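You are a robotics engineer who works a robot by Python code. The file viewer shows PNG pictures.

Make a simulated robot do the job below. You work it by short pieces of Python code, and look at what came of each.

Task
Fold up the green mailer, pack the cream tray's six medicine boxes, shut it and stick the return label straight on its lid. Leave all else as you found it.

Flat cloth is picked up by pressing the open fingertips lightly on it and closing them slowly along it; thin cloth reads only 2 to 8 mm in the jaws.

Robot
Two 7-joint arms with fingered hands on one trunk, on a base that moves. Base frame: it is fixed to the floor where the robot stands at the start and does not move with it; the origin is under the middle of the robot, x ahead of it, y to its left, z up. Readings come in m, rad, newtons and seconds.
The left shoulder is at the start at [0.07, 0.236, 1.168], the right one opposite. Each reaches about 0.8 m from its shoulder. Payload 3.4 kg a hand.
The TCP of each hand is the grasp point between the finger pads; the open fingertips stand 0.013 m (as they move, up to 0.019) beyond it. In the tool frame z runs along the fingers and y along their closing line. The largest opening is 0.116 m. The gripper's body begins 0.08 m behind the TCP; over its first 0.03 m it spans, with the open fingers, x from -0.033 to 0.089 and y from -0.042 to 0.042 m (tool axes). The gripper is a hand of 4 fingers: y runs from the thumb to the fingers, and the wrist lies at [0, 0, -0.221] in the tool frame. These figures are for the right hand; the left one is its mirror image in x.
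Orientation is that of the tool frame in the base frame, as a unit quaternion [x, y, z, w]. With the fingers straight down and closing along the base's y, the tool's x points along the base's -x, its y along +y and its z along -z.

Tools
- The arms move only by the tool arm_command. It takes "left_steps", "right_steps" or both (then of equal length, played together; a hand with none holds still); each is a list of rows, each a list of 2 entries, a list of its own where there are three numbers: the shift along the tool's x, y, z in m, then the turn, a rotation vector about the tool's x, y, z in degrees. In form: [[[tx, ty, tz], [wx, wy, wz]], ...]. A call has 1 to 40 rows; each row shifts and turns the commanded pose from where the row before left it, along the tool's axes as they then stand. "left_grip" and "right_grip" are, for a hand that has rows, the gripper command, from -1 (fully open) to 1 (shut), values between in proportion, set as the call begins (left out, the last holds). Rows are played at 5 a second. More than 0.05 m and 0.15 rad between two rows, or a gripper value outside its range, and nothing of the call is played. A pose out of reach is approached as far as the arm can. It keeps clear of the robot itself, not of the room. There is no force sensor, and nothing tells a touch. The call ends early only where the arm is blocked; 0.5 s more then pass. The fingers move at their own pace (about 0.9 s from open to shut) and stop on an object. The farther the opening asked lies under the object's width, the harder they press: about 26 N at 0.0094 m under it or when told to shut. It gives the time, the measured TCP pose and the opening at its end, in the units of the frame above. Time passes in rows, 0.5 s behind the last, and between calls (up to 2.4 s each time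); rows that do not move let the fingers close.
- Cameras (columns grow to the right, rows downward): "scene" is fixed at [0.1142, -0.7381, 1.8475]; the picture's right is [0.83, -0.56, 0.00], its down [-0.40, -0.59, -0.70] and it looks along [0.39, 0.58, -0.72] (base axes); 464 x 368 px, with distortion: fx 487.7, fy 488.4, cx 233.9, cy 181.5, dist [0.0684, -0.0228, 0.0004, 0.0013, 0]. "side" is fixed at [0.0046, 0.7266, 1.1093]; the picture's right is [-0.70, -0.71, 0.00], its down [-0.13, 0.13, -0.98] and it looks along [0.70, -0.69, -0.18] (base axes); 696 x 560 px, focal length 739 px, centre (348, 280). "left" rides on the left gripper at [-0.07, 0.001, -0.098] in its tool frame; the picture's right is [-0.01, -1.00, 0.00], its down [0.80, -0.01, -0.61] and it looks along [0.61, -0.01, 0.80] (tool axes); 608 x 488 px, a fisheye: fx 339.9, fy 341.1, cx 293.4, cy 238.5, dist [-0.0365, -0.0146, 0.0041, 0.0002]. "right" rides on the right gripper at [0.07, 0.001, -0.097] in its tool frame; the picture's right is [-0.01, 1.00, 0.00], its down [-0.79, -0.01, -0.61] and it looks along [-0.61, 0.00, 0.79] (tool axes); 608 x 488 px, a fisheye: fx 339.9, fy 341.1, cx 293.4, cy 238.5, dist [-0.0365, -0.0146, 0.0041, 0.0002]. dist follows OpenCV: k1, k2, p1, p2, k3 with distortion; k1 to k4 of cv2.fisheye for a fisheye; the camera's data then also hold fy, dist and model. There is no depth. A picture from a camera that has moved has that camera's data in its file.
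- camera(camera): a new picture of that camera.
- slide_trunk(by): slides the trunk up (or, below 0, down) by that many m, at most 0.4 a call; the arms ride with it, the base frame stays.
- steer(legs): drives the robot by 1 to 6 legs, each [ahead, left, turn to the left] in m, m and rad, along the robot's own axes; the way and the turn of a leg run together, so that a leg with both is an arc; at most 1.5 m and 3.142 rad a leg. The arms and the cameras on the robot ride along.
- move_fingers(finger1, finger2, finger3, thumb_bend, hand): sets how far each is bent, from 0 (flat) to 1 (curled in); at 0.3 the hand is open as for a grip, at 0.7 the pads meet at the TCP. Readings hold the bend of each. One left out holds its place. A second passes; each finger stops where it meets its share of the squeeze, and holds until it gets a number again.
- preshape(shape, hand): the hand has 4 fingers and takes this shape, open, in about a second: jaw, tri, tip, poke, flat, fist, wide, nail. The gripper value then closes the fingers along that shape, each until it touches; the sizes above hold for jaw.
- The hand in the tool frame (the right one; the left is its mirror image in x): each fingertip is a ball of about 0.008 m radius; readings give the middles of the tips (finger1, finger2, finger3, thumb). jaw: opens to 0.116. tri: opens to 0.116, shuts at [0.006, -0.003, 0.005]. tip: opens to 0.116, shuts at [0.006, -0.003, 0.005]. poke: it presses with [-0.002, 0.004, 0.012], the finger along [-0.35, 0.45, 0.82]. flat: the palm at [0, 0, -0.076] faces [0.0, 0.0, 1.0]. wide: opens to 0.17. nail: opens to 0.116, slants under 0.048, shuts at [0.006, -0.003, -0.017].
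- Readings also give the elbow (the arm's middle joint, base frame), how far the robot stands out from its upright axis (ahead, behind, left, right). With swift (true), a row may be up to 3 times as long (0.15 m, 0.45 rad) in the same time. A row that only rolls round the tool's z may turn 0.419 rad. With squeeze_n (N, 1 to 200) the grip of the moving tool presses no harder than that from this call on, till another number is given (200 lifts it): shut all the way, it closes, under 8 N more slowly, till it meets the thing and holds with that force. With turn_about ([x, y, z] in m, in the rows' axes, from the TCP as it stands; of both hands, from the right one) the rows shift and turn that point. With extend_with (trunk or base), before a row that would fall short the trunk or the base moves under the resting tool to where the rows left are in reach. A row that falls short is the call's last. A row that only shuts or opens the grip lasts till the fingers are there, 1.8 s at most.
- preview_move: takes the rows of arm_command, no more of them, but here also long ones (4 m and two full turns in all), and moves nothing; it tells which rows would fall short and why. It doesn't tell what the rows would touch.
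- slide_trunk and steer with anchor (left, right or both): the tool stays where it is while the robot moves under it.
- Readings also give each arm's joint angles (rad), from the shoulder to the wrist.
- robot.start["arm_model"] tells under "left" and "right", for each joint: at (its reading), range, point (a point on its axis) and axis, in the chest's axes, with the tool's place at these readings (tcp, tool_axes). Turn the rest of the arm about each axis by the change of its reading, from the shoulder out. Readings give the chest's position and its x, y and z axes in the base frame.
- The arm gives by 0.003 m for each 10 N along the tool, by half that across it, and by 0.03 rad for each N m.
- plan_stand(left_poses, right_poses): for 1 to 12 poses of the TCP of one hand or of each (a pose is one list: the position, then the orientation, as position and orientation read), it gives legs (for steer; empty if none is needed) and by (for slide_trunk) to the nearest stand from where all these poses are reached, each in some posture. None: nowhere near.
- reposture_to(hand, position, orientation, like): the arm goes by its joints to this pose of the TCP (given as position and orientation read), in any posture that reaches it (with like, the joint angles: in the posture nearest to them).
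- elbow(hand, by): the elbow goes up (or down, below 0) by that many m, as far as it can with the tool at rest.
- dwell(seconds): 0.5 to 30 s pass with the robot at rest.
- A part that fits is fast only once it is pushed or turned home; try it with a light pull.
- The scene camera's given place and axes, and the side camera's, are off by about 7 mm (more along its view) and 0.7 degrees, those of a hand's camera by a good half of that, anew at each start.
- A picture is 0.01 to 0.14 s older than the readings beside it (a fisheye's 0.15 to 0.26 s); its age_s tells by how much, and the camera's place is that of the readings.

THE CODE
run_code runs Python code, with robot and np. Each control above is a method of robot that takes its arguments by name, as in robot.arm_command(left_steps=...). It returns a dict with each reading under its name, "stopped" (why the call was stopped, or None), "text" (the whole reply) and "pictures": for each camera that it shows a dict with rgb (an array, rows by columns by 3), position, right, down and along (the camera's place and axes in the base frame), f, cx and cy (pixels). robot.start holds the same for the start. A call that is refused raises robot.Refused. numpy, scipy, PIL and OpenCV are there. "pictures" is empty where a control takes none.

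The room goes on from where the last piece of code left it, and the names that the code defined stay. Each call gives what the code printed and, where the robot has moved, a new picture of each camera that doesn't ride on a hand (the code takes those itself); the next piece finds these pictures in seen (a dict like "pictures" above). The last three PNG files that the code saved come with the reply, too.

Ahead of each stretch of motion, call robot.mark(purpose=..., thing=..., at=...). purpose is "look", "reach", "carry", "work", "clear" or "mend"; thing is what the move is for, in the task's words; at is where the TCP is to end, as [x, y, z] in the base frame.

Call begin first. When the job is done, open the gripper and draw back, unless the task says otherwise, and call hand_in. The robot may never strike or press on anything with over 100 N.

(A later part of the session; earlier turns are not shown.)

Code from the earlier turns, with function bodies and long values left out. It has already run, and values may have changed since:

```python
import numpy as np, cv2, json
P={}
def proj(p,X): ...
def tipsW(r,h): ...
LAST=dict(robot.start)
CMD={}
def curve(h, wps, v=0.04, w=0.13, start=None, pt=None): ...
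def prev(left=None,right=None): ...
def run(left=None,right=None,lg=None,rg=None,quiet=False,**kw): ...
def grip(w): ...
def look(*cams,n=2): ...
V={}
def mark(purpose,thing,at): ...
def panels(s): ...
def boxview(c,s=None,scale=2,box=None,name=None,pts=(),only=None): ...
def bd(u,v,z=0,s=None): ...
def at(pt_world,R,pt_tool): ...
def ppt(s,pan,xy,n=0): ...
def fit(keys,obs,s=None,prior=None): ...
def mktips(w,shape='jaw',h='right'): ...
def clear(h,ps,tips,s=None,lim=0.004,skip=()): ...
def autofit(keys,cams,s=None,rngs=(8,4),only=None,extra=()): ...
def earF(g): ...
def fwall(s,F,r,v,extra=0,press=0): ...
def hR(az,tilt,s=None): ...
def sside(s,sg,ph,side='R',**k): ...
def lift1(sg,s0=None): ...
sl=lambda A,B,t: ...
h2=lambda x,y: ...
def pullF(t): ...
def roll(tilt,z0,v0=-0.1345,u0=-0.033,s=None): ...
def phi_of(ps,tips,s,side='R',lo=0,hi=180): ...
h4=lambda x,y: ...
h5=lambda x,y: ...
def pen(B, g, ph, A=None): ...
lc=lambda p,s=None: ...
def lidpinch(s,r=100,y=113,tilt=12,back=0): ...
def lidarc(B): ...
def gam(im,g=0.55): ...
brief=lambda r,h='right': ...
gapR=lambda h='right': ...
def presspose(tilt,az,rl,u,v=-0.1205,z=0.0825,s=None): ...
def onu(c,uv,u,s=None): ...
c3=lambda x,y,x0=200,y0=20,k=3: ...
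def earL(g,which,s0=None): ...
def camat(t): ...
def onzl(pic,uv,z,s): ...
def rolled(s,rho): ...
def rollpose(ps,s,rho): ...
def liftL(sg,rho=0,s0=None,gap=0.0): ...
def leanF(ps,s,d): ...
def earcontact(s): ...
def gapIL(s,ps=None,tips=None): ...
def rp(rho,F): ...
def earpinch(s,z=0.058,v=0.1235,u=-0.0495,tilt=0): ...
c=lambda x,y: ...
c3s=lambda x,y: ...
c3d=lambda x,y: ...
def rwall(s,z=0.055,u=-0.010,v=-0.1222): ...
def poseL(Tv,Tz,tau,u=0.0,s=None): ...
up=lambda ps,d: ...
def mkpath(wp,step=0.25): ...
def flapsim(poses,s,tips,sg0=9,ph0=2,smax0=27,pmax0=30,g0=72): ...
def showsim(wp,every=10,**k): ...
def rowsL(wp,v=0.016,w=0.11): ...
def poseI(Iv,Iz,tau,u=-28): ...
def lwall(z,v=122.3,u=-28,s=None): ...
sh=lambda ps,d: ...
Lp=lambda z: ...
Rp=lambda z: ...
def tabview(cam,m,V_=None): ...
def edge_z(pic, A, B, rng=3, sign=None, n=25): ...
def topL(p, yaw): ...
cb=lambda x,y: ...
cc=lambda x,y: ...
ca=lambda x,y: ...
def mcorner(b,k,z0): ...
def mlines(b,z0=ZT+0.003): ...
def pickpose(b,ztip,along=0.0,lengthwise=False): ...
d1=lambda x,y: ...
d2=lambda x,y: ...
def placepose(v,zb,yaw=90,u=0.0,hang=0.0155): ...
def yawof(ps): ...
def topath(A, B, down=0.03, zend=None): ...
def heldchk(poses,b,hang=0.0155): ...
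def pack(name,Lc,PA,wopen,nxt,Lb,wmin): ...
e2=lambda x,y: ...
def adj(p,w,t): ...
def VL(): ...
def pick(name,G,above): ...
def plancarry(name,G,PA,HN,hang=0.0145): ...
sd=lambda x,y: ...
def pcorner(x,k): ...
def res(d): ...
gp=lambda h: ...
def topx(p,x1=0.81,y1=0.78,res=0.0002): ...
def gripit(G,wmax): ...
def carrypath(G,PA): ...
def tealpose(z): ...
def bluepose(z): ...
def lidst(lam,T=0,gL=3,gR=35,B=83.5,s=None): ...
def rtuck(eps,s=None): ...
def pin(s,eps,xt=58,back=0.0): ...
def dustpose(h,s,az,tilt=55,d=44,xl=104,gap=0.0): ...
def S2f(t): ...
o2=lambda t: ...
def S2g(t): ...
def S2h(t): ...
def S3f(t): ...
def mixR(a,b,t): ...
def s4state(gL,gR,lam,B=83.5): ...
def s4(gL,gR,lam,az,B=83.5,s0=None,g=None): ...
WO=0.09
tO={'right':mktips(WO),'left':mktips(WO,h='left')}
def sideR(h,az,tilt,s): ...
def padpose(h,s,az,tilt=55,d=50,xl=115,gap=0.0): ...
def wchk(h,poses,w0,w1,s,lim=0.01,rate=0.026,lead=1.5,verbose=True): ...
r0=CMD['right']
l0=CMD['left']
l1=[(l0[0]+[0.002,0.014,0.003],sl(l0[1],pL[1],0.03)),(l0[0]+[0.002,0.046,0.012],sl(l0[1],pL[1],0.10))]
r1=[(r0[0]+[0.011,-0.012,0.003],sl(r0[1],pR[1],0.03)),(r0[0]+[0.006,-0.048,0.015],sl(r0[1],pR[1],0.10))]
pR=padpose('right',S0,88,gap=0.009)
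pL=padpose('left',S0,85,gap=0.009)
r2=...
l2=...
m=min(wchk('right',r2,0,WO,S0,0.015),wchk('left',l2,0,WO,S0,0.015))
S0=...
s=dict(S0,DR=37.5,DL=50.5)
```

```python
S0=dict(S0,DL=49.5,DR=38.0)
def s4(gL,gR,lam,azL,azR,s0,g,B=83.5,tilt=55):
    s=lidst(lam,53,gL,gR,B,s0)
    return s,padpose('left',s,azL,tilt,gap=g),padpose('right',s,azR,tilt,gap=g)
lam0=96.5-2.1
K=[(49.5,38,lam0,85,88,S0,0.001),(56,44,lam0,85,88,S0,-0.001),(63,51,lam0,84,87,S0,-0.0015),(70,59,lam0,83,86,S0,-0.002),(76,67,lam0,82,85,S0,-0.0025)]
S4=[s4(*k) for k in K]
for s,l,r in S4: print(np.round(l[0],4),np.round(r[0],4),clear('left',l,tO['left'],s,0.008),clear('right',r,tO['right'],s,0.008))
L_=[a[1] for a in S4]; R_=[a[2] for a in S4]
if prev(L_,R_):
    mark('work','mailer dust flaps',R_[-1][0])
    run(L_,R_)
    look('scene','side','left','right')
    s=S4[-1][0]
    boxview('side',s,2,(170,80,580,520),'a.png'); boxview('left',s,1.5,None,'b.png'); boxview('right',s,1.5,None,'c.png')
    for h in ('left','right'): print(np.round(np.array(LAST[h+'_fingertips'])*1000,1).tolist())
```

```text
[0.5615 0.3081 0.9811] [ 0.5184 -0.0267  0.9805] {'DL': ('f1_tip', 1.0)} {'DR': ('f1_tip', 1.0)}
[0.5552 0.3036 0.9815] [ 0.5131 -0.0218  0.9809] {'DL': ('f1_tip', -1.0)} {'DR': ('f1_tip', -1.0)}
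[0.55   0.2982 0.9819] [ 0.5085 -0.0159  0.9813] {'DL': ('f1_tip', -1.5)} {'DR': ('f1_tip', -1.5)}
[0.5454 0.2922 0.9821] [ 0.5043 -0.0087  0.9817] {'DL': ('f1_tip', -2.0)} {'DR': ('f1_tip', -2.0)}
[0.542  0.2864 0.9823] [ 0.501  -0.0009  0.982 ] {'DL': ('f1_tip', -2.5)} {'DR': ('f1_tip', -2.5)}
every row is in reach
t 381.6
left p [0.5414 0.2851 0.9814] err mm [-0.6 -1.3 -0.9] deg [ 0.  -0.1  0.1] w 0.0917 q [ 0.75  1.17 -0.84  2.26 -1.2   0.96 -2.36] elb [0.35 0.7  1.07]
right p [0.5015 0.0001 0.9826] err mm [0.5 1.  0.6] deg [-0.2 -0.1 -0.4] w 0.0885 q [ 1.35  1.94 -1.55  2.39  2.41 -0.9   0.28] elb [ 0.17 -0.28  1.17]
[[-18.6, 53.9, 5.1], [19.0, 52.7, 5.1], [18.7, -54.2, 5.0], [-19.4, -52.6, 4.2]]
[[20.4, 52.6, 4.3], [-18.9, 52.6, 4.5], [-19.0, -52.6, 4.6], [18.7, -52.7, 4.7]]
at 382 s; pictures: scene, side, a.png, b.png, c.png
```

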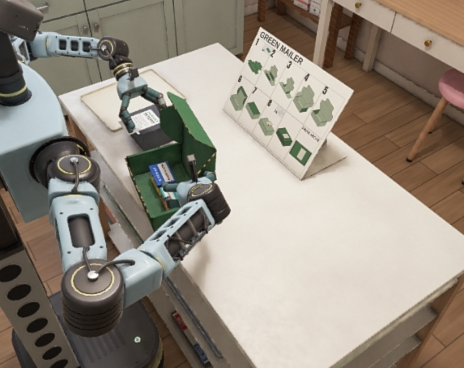

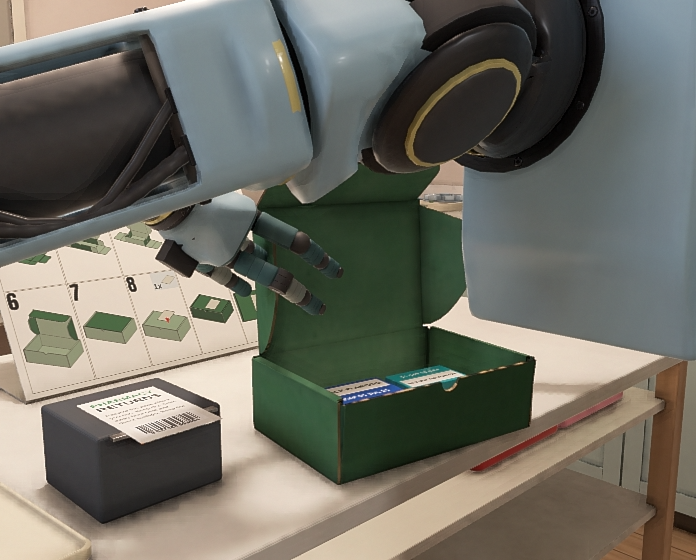

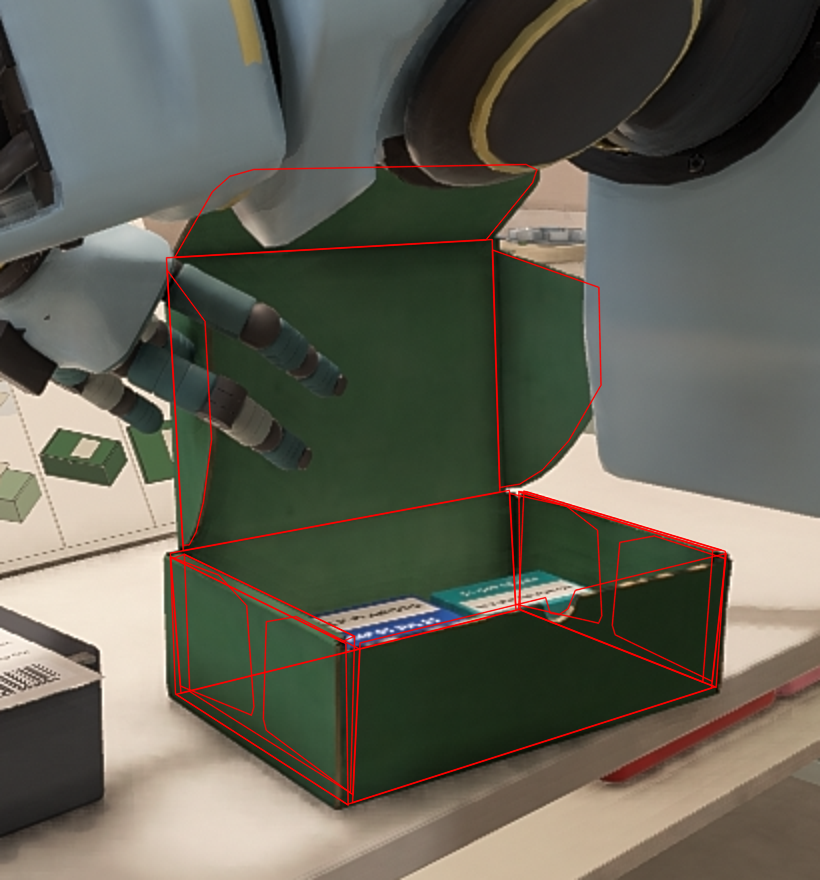

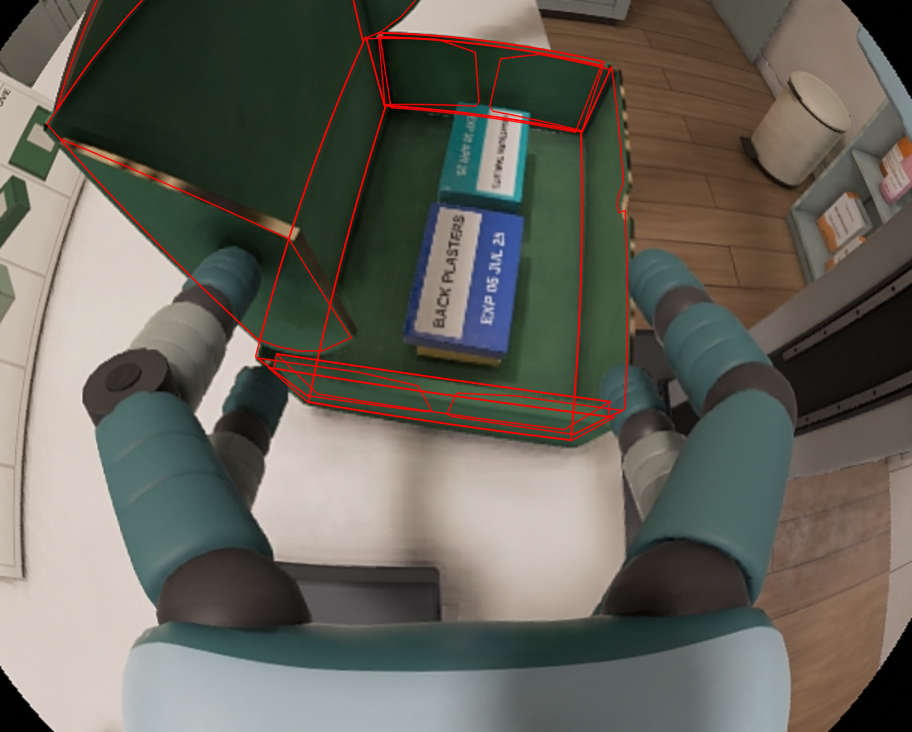

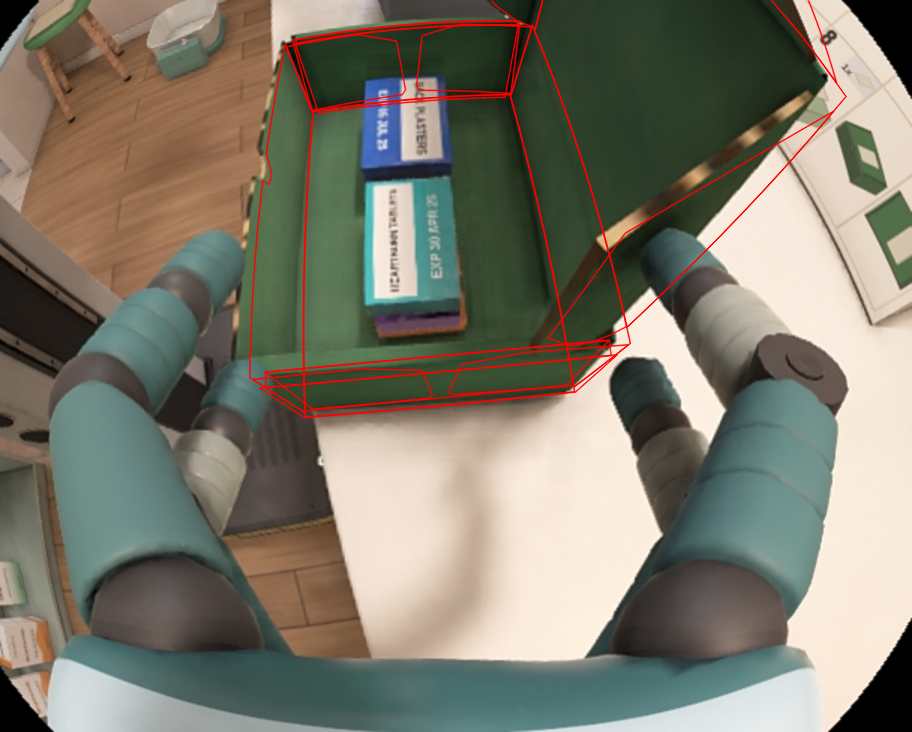

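```python
s=S4[-1][0]
s=autofit(['x','y','yaw','L'],['side','scene'],s,rngs=(8,5,3),only=['base','F','SL','SR','L','B','T'])
obs=[('right','DR',(70,129),np.array([600,241])/1.5),('left','DL',(70,-129),np.array([299,233])/1.5)]
s=fit(['DL','DR'],obs,s)
print(np.round(proj(V['right'],ppt(s,'DR',(0,153)))*1.5),'seen (808,93)',np.round(proj(V['left'],ppt(s,'DL',(0,-153)))*1.5),'seen (64,141)')
def contact(h,s,i=0):
    pan='DL' if h=='left' else 'DR'; O,R=panels(s)[1][pan]; return np.round((tipsW(LAST,h)[i]-O)@R*1000,1)
print(contact('left',s),contact('right',s))
S1_=s
boxview('side',s,2,(170,80,580,520),'a.png'); boxview('left',s,1.5,None,'b.png'); boxview('right',s,1.5,None,'c.png')
```

```text
['side', 'scene'] 167 {'x': 0.5183, 'y': 0.1541, 'yaw': -10.4, 'L': 1.9}
{'DL': 81.1, 'DR': 61.1} res [ 0.2 -0.1  1.3  0.4]
[[809.  96.]] seen (808,93) [[ 57. 146.]] seen (64,141)
[  46.3 -113.8   -6.3] [ 44.6 117.7  -8.4]
at 382 s; pictures: a.png, b.png, c.png
```

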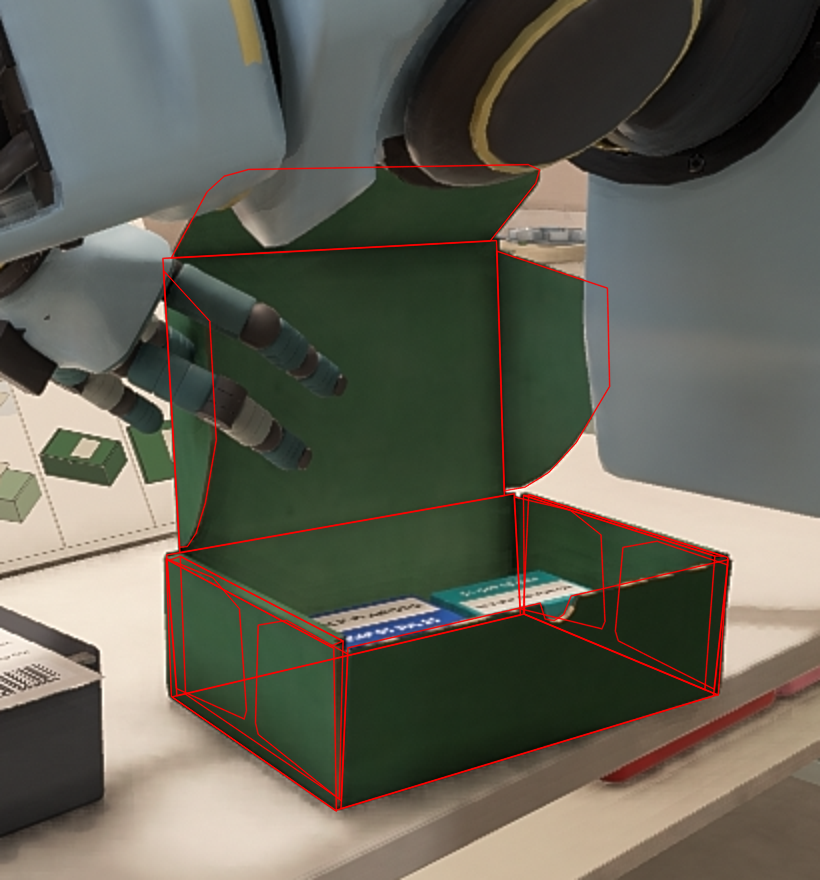

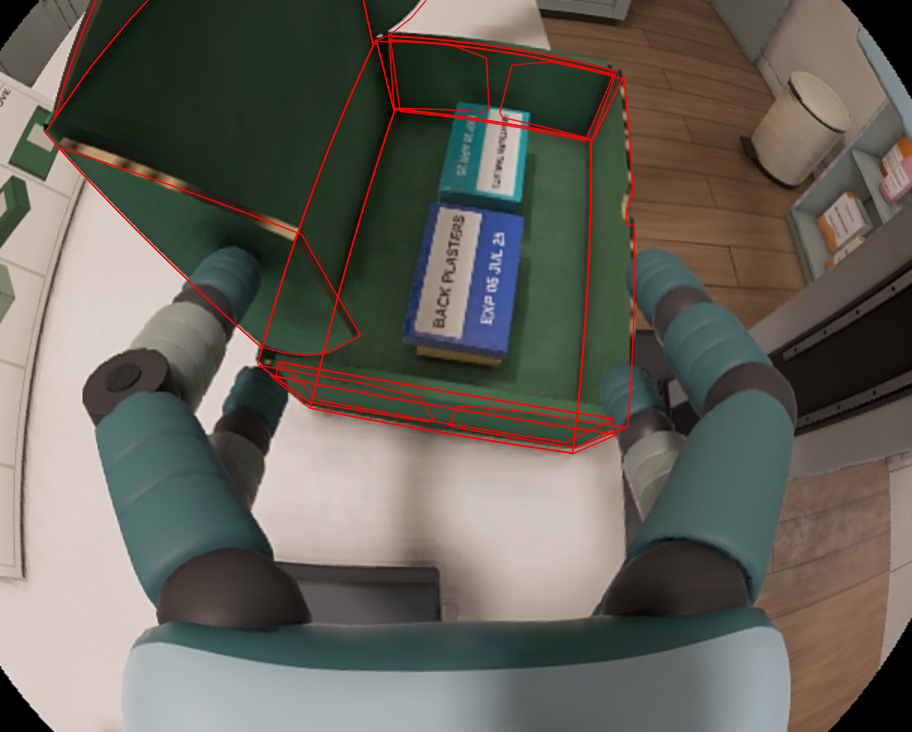

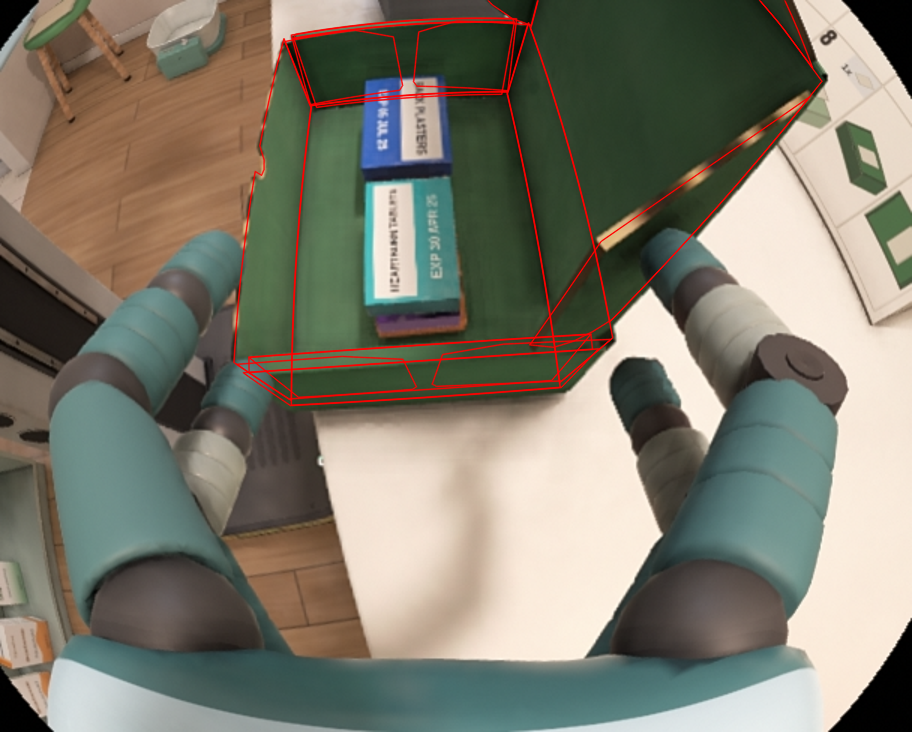

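```python
def s4(gL,gR,lam,azL,azR,s0,g,B=83.5,tilt=55,dL=46,xL=114,dR=45,xR=117):
    s=lidst(lam,53,gL,gR,B,s0)
    return s,padpose('left',s,azL,tilt,dL,xL,gap=g),padpose('right',s,azR,tilt,dR,xR,gap=g)
ST=dict(S1_,x=0.598,y=0.152,yaw=0.0)
def mid(t): return dict(S1_,**{k:S1_[k]*(1-t)+ST[k]*t for k in ('x','y','yaw')})
lam0=94.6
K=[(84,69,lam0,83,85,mid(0),-0.0028),(88,78,lam0,82,84,mid(0),-0.003),(92,87,lam0,81,82,mid(0.02),-0.0033),(95,93,lam0,80,81,mid(0.12),-0.0035),(96,96,lam0,80,80,mid(0.3),-0.0035),(96,96,lam0,80,80,mid(0.52),-0.0035),(96,96,lam0,80,80,mid(0.74),-0.0035),(96,96,lam0,80,80,mid(0.91),-0.0035),(96,96,lam0,80,80,mid(1),-0.0035)]
S4=[s4(*k) for k in K]
print(CMD['left'][0],CMD['right'][0])
for s,l,r in S4: print(np.round(l[0],4),np.round(r[0],4),clear('left',l,tO['left'],s,0.008),clear('right',r,tO['right'],s,0.008))
L_=[a[1] for a in S4]; R_=[a[2] for a in S4]
def fitall(s):
    look('scene','side','left','right')
    s=autofit(['x','y','yaw','L'],['side','scene'],s,rngs=(8,5,3),only=['base','F','SL','SR','L','B','T'])
    boxview('side',s,2,(130,80,540,520),'a.png'); boxview('left',s,1.5,None,'b.png'); boxview('right',s,1.5,None,'c.png')
    return s
if prev(L_,R_):
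    mark('work','mailer dust flaps',R_[-1][0])
    run(L_,R_)
    s=fitall(S4[-1][0]); print(contact('left',s),contact('right',s))
```

```text
[0.542  0.2864 0.9823] [ 0.501  -0.0009  0.982 ]
[0.5424 0.2856 0.9813] [0.4976 0.009  0.9839] {'DL': ('f1_tip', -2.8)} {'DR': ('f1_tip', -2.8)}
[0.5408 0.2815 0.9814] [0.4959 0.0171 0.9841] {'DL': ('f1_tip', -3.0)} {'DR': ('f1_tip', -3.0)}
[0.5406 0.2772 0.9814] [0.4974 0.0263 0.9843] {'DL': ('f1_tip', -3.3)} {'DR': ('f1_tip', -3.3)}
[0.5455 0.2739 0.9814] [0.5079 0.0316 0.9843] {'DL': ('f1_tip', -3.5)} {'DR': ('f1_tip', -3.5)}
[0.5558 0.2732 0.9814] [0.5265 0.0339 0.9843] {'DL': ('f1_tip', -3.5)} {'DR': ('f1_tip', -3.5)}
[0.5685 0.2732 0.9814] [0.5488 0.0329 0.9843] {'DL': ('f1_tip', -3.5)} {'DR': ('f1_tip', -3.5)}
[0.5813 0.273  0.9814] [0.5711 0.0321 0.9843] {'DL': ('f1_tip', -3.5)} {'DR': ('f1_tip', -3.5)}
[0.5911 0.2727 0.9814] [0.5884 0.0316 0.9843] {'DL': ('f1_tip', -3.5)} {'DR': ('f1_tip', -3.5)}
[0.5963 0.2725 0.9814] [0.5975 0.0314 0.9843] {'DL': ('f1_tip', -3.5)} {'DR': ('f1_tip', -3.5)}
every row is in reach
t 384.1
left p [0.5968 0.2739 0.9797] err mm [ 0.5  1.4 -1.7] deg [-0.1  0.1  0.1] w 0.0916 q [ 0.81  1.06 -0.88  2.18 -1.41  0.89 -2.11] elb [0.37 0.68 1.06]
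right p [0.5967 0.0326 0.9858] err mm [-0.8  1.2  1.5] deg [-0.1  0.3 -0.5] w 0.0885 q [ 1.32  1.49 -1.43  2.07  2.35 -0.92  0.42] elb [ 0.29 -0.29  1.14]
['side', 'scene'] 162 {'x': 0.5903, 'y': 0.1547, 'yaw': -0.7, 'L': -0.7}
[  44.5 -110.9   -4.6] [ 42.8 116.9  -7.2]
at 384 s; pictures: scene, side, a.png, b.png, c.png
```

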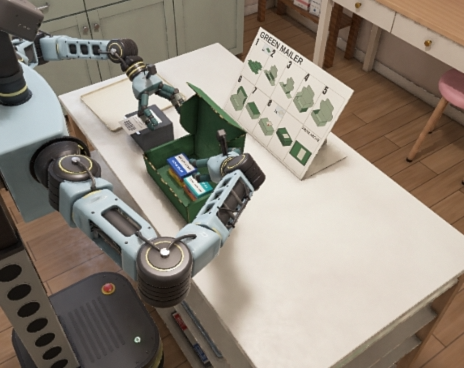

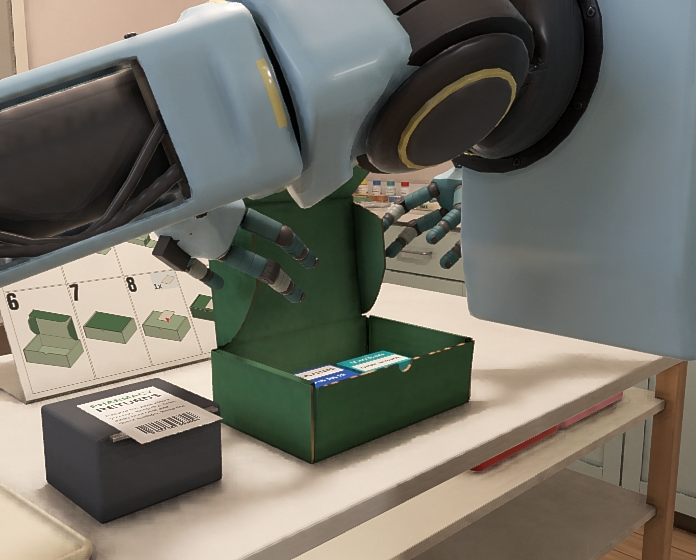

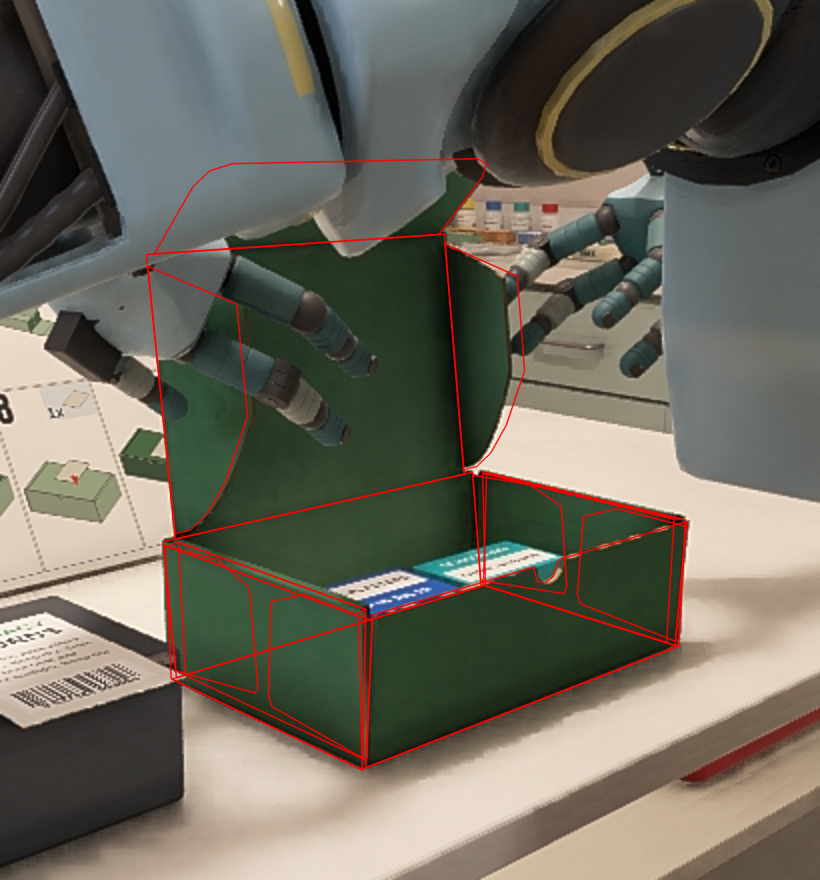

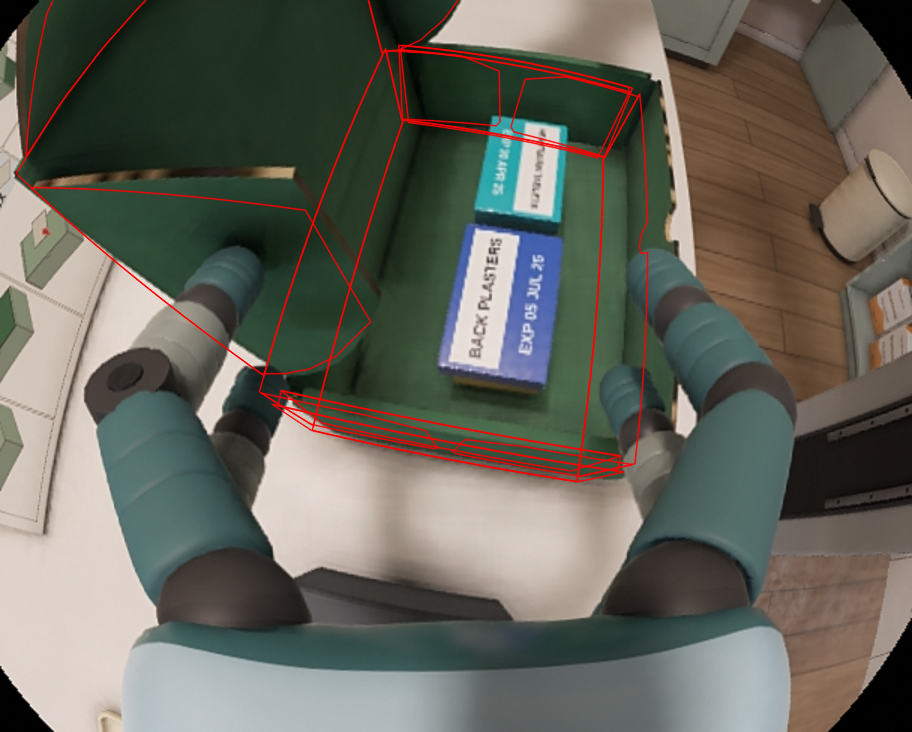

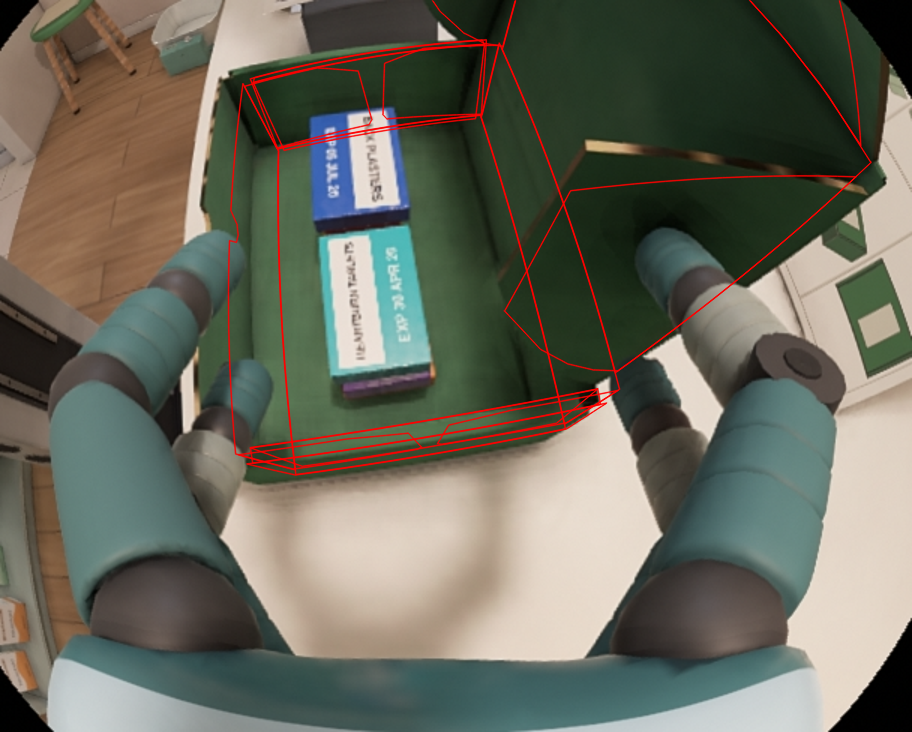

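```python
s=fitall(s); print(contact('left',s),contact('right',s)); print(LAST['t'])
```

```text
['side', 'scene'] 163 {'x': 0.5902, 'y': 0.1548, 'yaw': -0.8, 'L': -0.7}
[  44.7 -110.8   -4.6] [ 42.6 116.9  -7.2]
384.1
at 384 s; pictures: a.png, b.png, c.png
```

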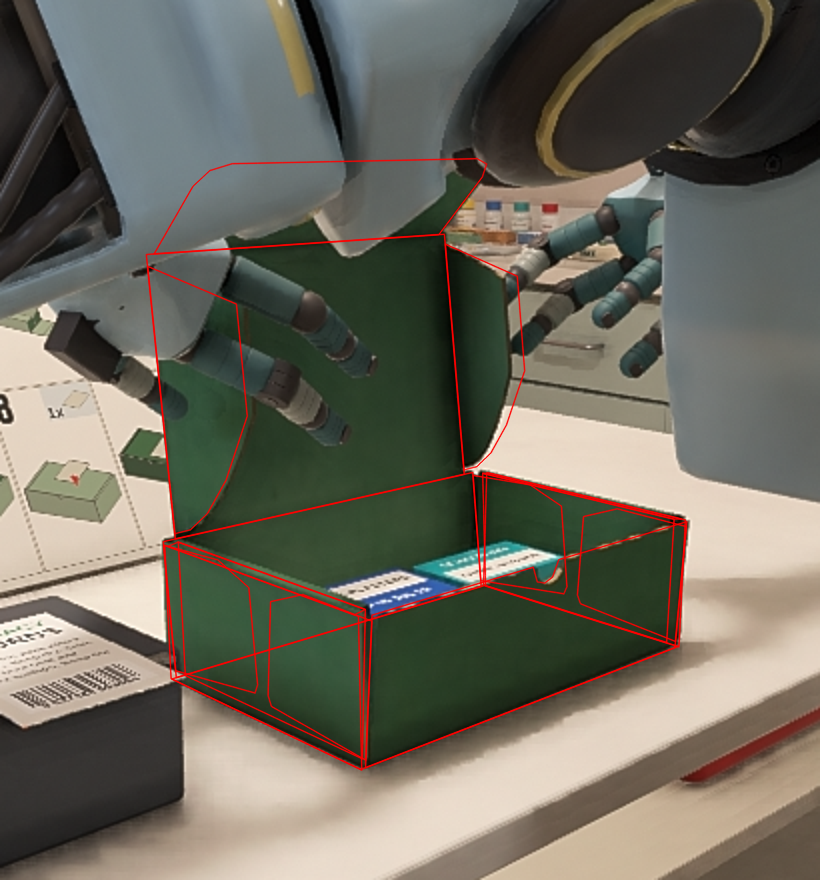

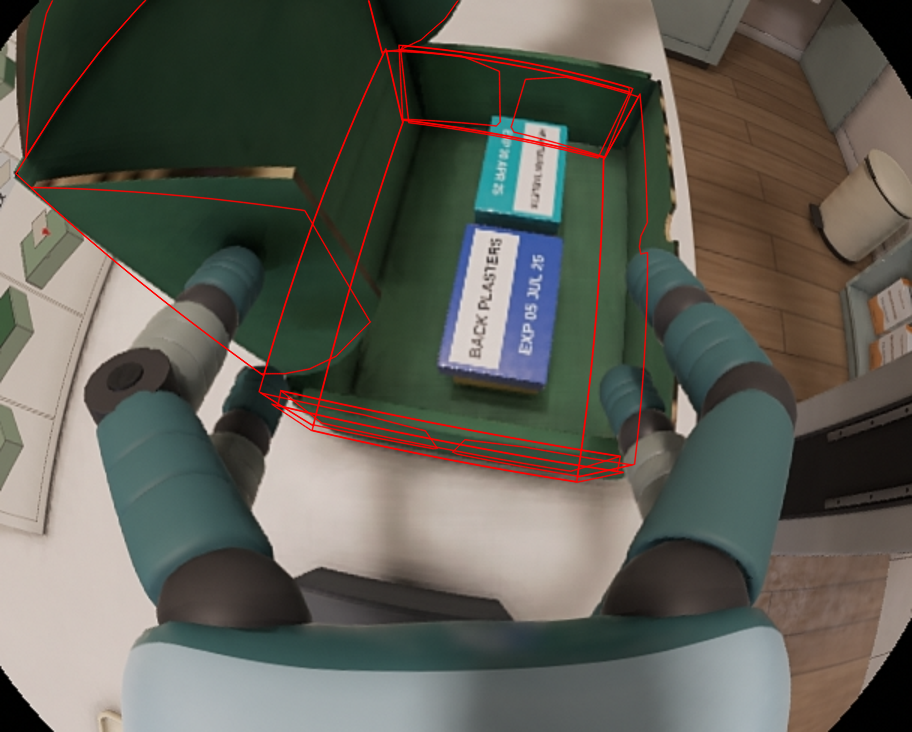

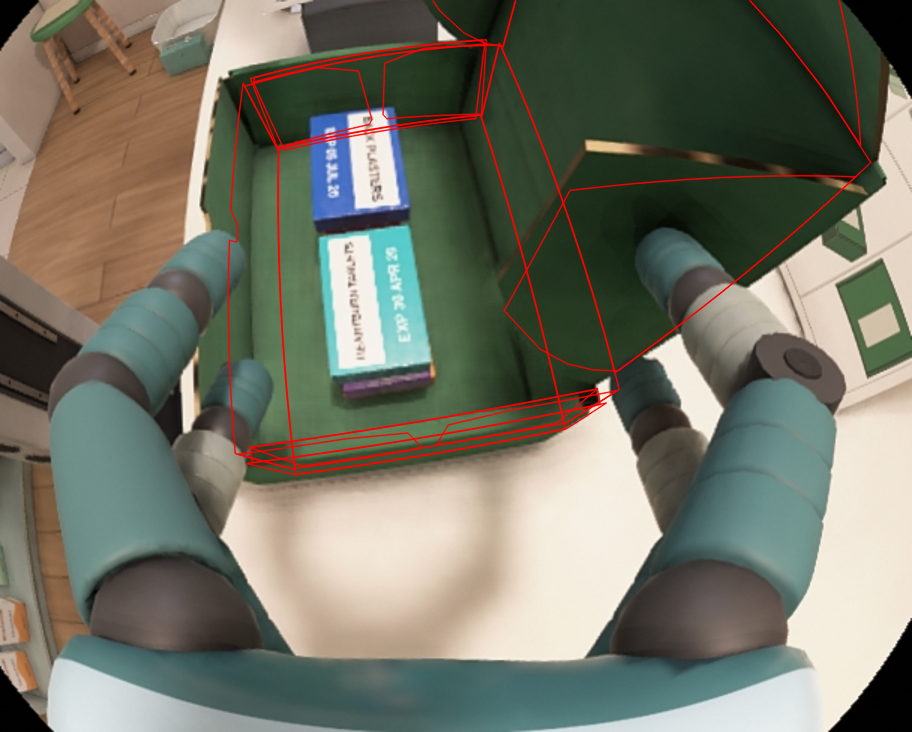

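```python
print({c:P[c].get('age_s') for c in P})
s=autofit(['DL','DR'],['side','scene'],dict(s,DL=102,DR=103),rngs=(5,3),only=['DL','DR'])
cL,cR=contact('left',s),contact('right',s); print(cL,cR)
SC=dict(s)
boxview('side',s,3,(180,170,480,480),'a.png'); boxview('scene',s,4,(110,60,290,240),'b.png')
# lid arc: each pad keeps its place on its flap
def arcpose(h,lam,s0,B,dv=0.0):
    s_=dict(s0,B=B,L=180-B-lam); pan='DL' if h=='left' else 'DR'
    O0,R0_=panels(s0)[1][pan]; O,R=panels(s_)[1][pan]
    tp=CMD0[h][0]+CMD0[h][1]@tO[h][0]; loc=(tp-O0)@R0_
    return s_,at(O+R@loc+bd(0,dv*(1 if h=='left' else -1),0,s0),CMD0[h][1],tO[h][0])
CMD0=dict(CMD)
lams=[93,87,80,73,66,59,52,46,40,35]
for lam in lams:
    s_,l=arcpose('left',lam,SC,83.5); _,r=arcpose('right',lam,SC,83.5)
    print(lam,np.round(l[0],4),np.round(r[0],4),clear('left',l,tO['left'],s_,0.012),clear('right',r,tO['right'],s_,0.012))
prev([arcpose('left',l,SC,83.5)[1] for l in lams],[arcpose('right',l,SC,83.5)[1] for l in lams])
```

```text
{'scene': 0.055, 'side': 0.046, 'left': 0.216, 'right': 0.221}
['side', 'scene'] 36 {'DL': 100.0, 'DR': 104.5}
[  44.3 -110.8   -7.6] [ 41.1 116.9 -13.4]
93 [0.5878 0.2726 0.9788] [0.5888 0.0315 0.9821] {'DL': ('f1_tip', -2.4)} {'DR': ('f1_nail', 3.1)}
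87 [0.576  0.2728 0.9741] [0.5767 0.0317 0.9778] {'DL': ('f1_tip', -2.4)} {'DR': ('f1_nail', 3.1)}
80 [0.563  0.2729 0.9671] [0.5632 0.0319 0.9712] {'DL': ('f1_tip', -2.4)} {'DR': ('f1_nail', 3.2)}
73 [0.5509 0.2731 0.9585] [0.5506 0.0321 0.963 ] {'DL': ('f1_tip', -2.4)} {'DR': ('f1_nail', 3.3)}
66 [0.54   0.2733 0.9485] [0.5391 0.0322 0.9533] {'DL': ('f1_tip', -2.4)} {'DR': ('f1_nail', 3.4)}
59 [0.5304 0.2734 0.9372] [0.5288 0.0324 0.9423] {'DL': ('f1_tip', -2.4)} {'DR': ('f1_nail', 3.5)}
52 [0.5222 0.2735 0.9249] [0.52   0.0325 0.9301] {'DL': ('f1_tip', -2.4)} {'DR': ('f1_nail', 3.7)}
46 [0.5164 0.2736 0.9136] [0.5137 0.0326 0.9189] {'DL': ('f1_tip', -2.4), 'SL': ('f2_tip', 10.4), 'AL': ('f2_tip', 10.4)} {'DR': ('f1_nail', 3.8)}
40 [0.5118 0.2737 0.9017] [0.5085 0.0327 0.9071] {'EFL': ('f2_tip', 6.0), 'DL': ('f1_tip', -2.4), 'SL': ('f2_tip', 0.8), 'AL': ('f2_tip', 0.8), 'IL': ('f2_tip', 6.5)} {'DR': ('f1_tip', 3.9), 'SR': ('f2_tip', 6.9), 'AR': ('f2_tip', 6.9), 'IR': ('f2_tip', 11.7)}
35 [0.509  0.2737 0.8915] [0.5052 0.0327 0.8968] {'EFL': ('f2_tip', 3.1), 'DL': ('f1_tip', -2.4), 'SL': ('f2_tip', -1.2), 'AL': ('f2_tip', -0.2), 'IL': ('f2_tip', 5.7)} {'EFR': ('f2_tip', 7.5), 'DR': ('f1_tip', 3.9), 'SR': ('f2_tip', 2.2), 'AR': ('f2_tip', 2.2), 'IR': ('f2_tip', 9.1)}
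every row is in reach
at 384 s; pictures: scene, side, a.png, b.png
```

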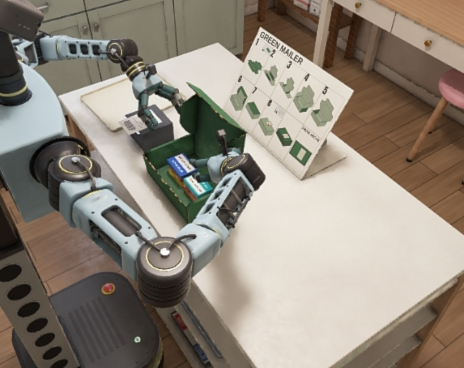

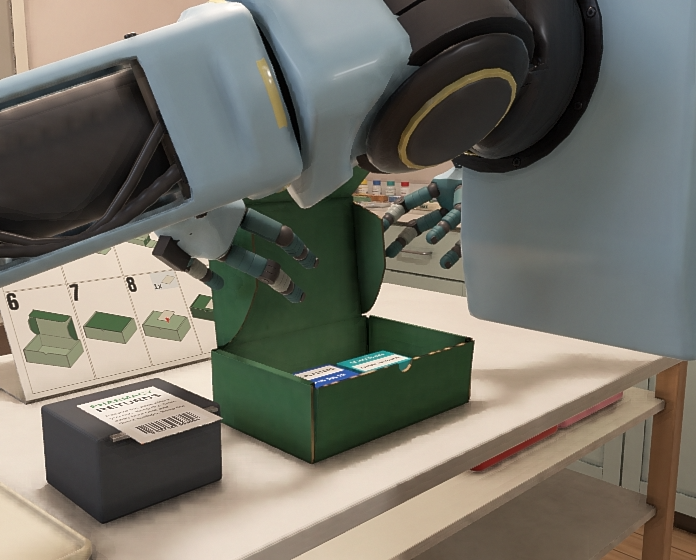

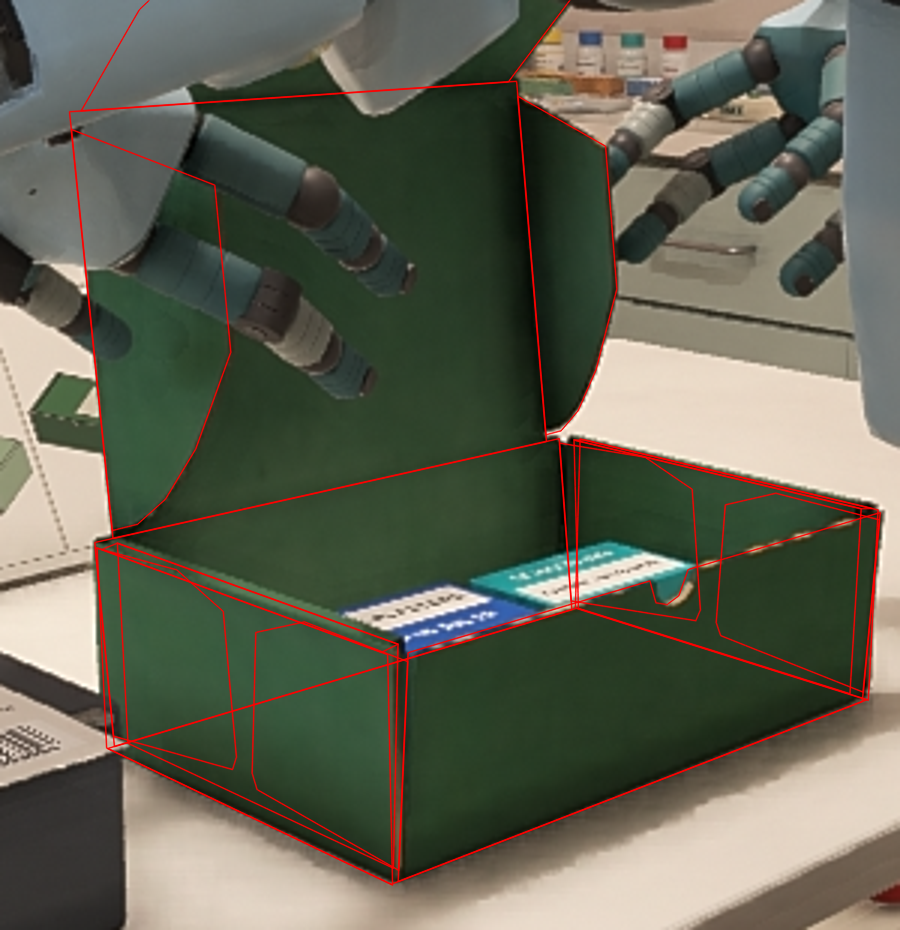

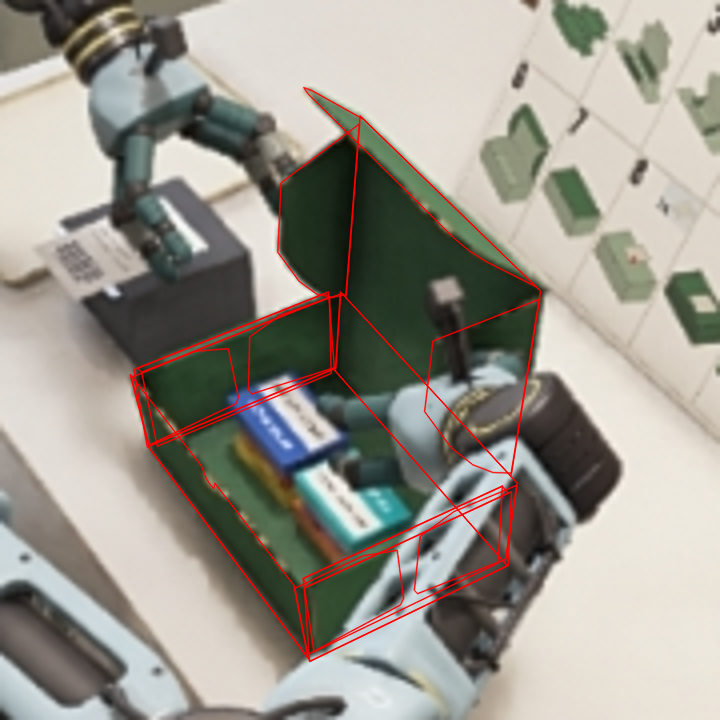

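```python
only=['base','F','SL','SR','L','B','T','DL','DR']
a=autofit(['x','y','z','yaw','pitch','roll','L','DL','DR'],['side','scene'],dict(SC),rngs=(6,4,3),only=only)
obs=[('right','F',(79,-122),np.array([224,79])/1.5),('left','F',(79,122),np.array([664,82])/1.5),
     ('right','DR',(70,129),np.array([586,146])/1.5),('left','DL',(70,-129),np.array([295,172])/1.5),
     ('right','L',(159.5,-114),np.array([884,178])/1.5),('left','L',(159.5,114),np.array([17,172])/1.5),
     ('right','DR',(70,70),np.array([497,280])/1.5),('left','DL',(70,-70),np.array([380,292])/1.5),
     ('right','F',(68,0),np.array([219,226])/1.5),('left','F',(68,0),np.array([665,226])/1.5)]
b=fit(['x','y','z','yaw','pitch','roll','L','DL','DR'],obs,dict(SC))
b=autofit(['x','y','z','yaw','pitch','roll','L','DL','DR'],['left','right'],b,rngs=(6,4),only=only,extra=obs)
print(contact('left',a),contact('right',a),contact('left',b),contact('right',b))
boxview('left',b,1.5,None,'b.png'); boxview('right',b,1.5,None,'c.png'); boxview('side',b,3,(180,170,480,480),'a.png')
```

```text
['side', 'scene'] 198 {'x': 0.5899, 'y': 0.1544, 'z': 0.7996, 'yaw': -0.9, 'pitch': 0.3, 'roll': -0.2, 'L': -0.4, 'DL': 96.4, 'DR': 104.4}
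{'x': 0.5739, 'y': 0.1496, 'z': 0.8065, 'yaw': -1.0, 'pitch': 4.5, 'roll': -0.7, 'L': -1.8, 'DL': 99.5, 'DR': 104.6} res [-0.2 -1.  -3.4 -2.  -0.2 -0.7 -0.5 -0.6 -1.1 -0.3  1.3 -0.3  0.5  1.  -0.4  0.5 -5.4  4.1 -0.3  3.9]
['left', 'right'] 125 {'x': 0.5729, 'y': 0.1508, 'z': 0.8068, 'yaw': -0.6, 'pitch': 4.7, 'roll': -0.3, 'L': -2.5, 'DL': 99.2, 'DR': 104.2}
[  45.3 -111.3   -4.8] [ 41.1 116.6 -13.5] [  45.  -108.4  -10.1] [ 44.2 113.2 -11. ]
at 384 s; pictures: b.png, c.png, a.png
```

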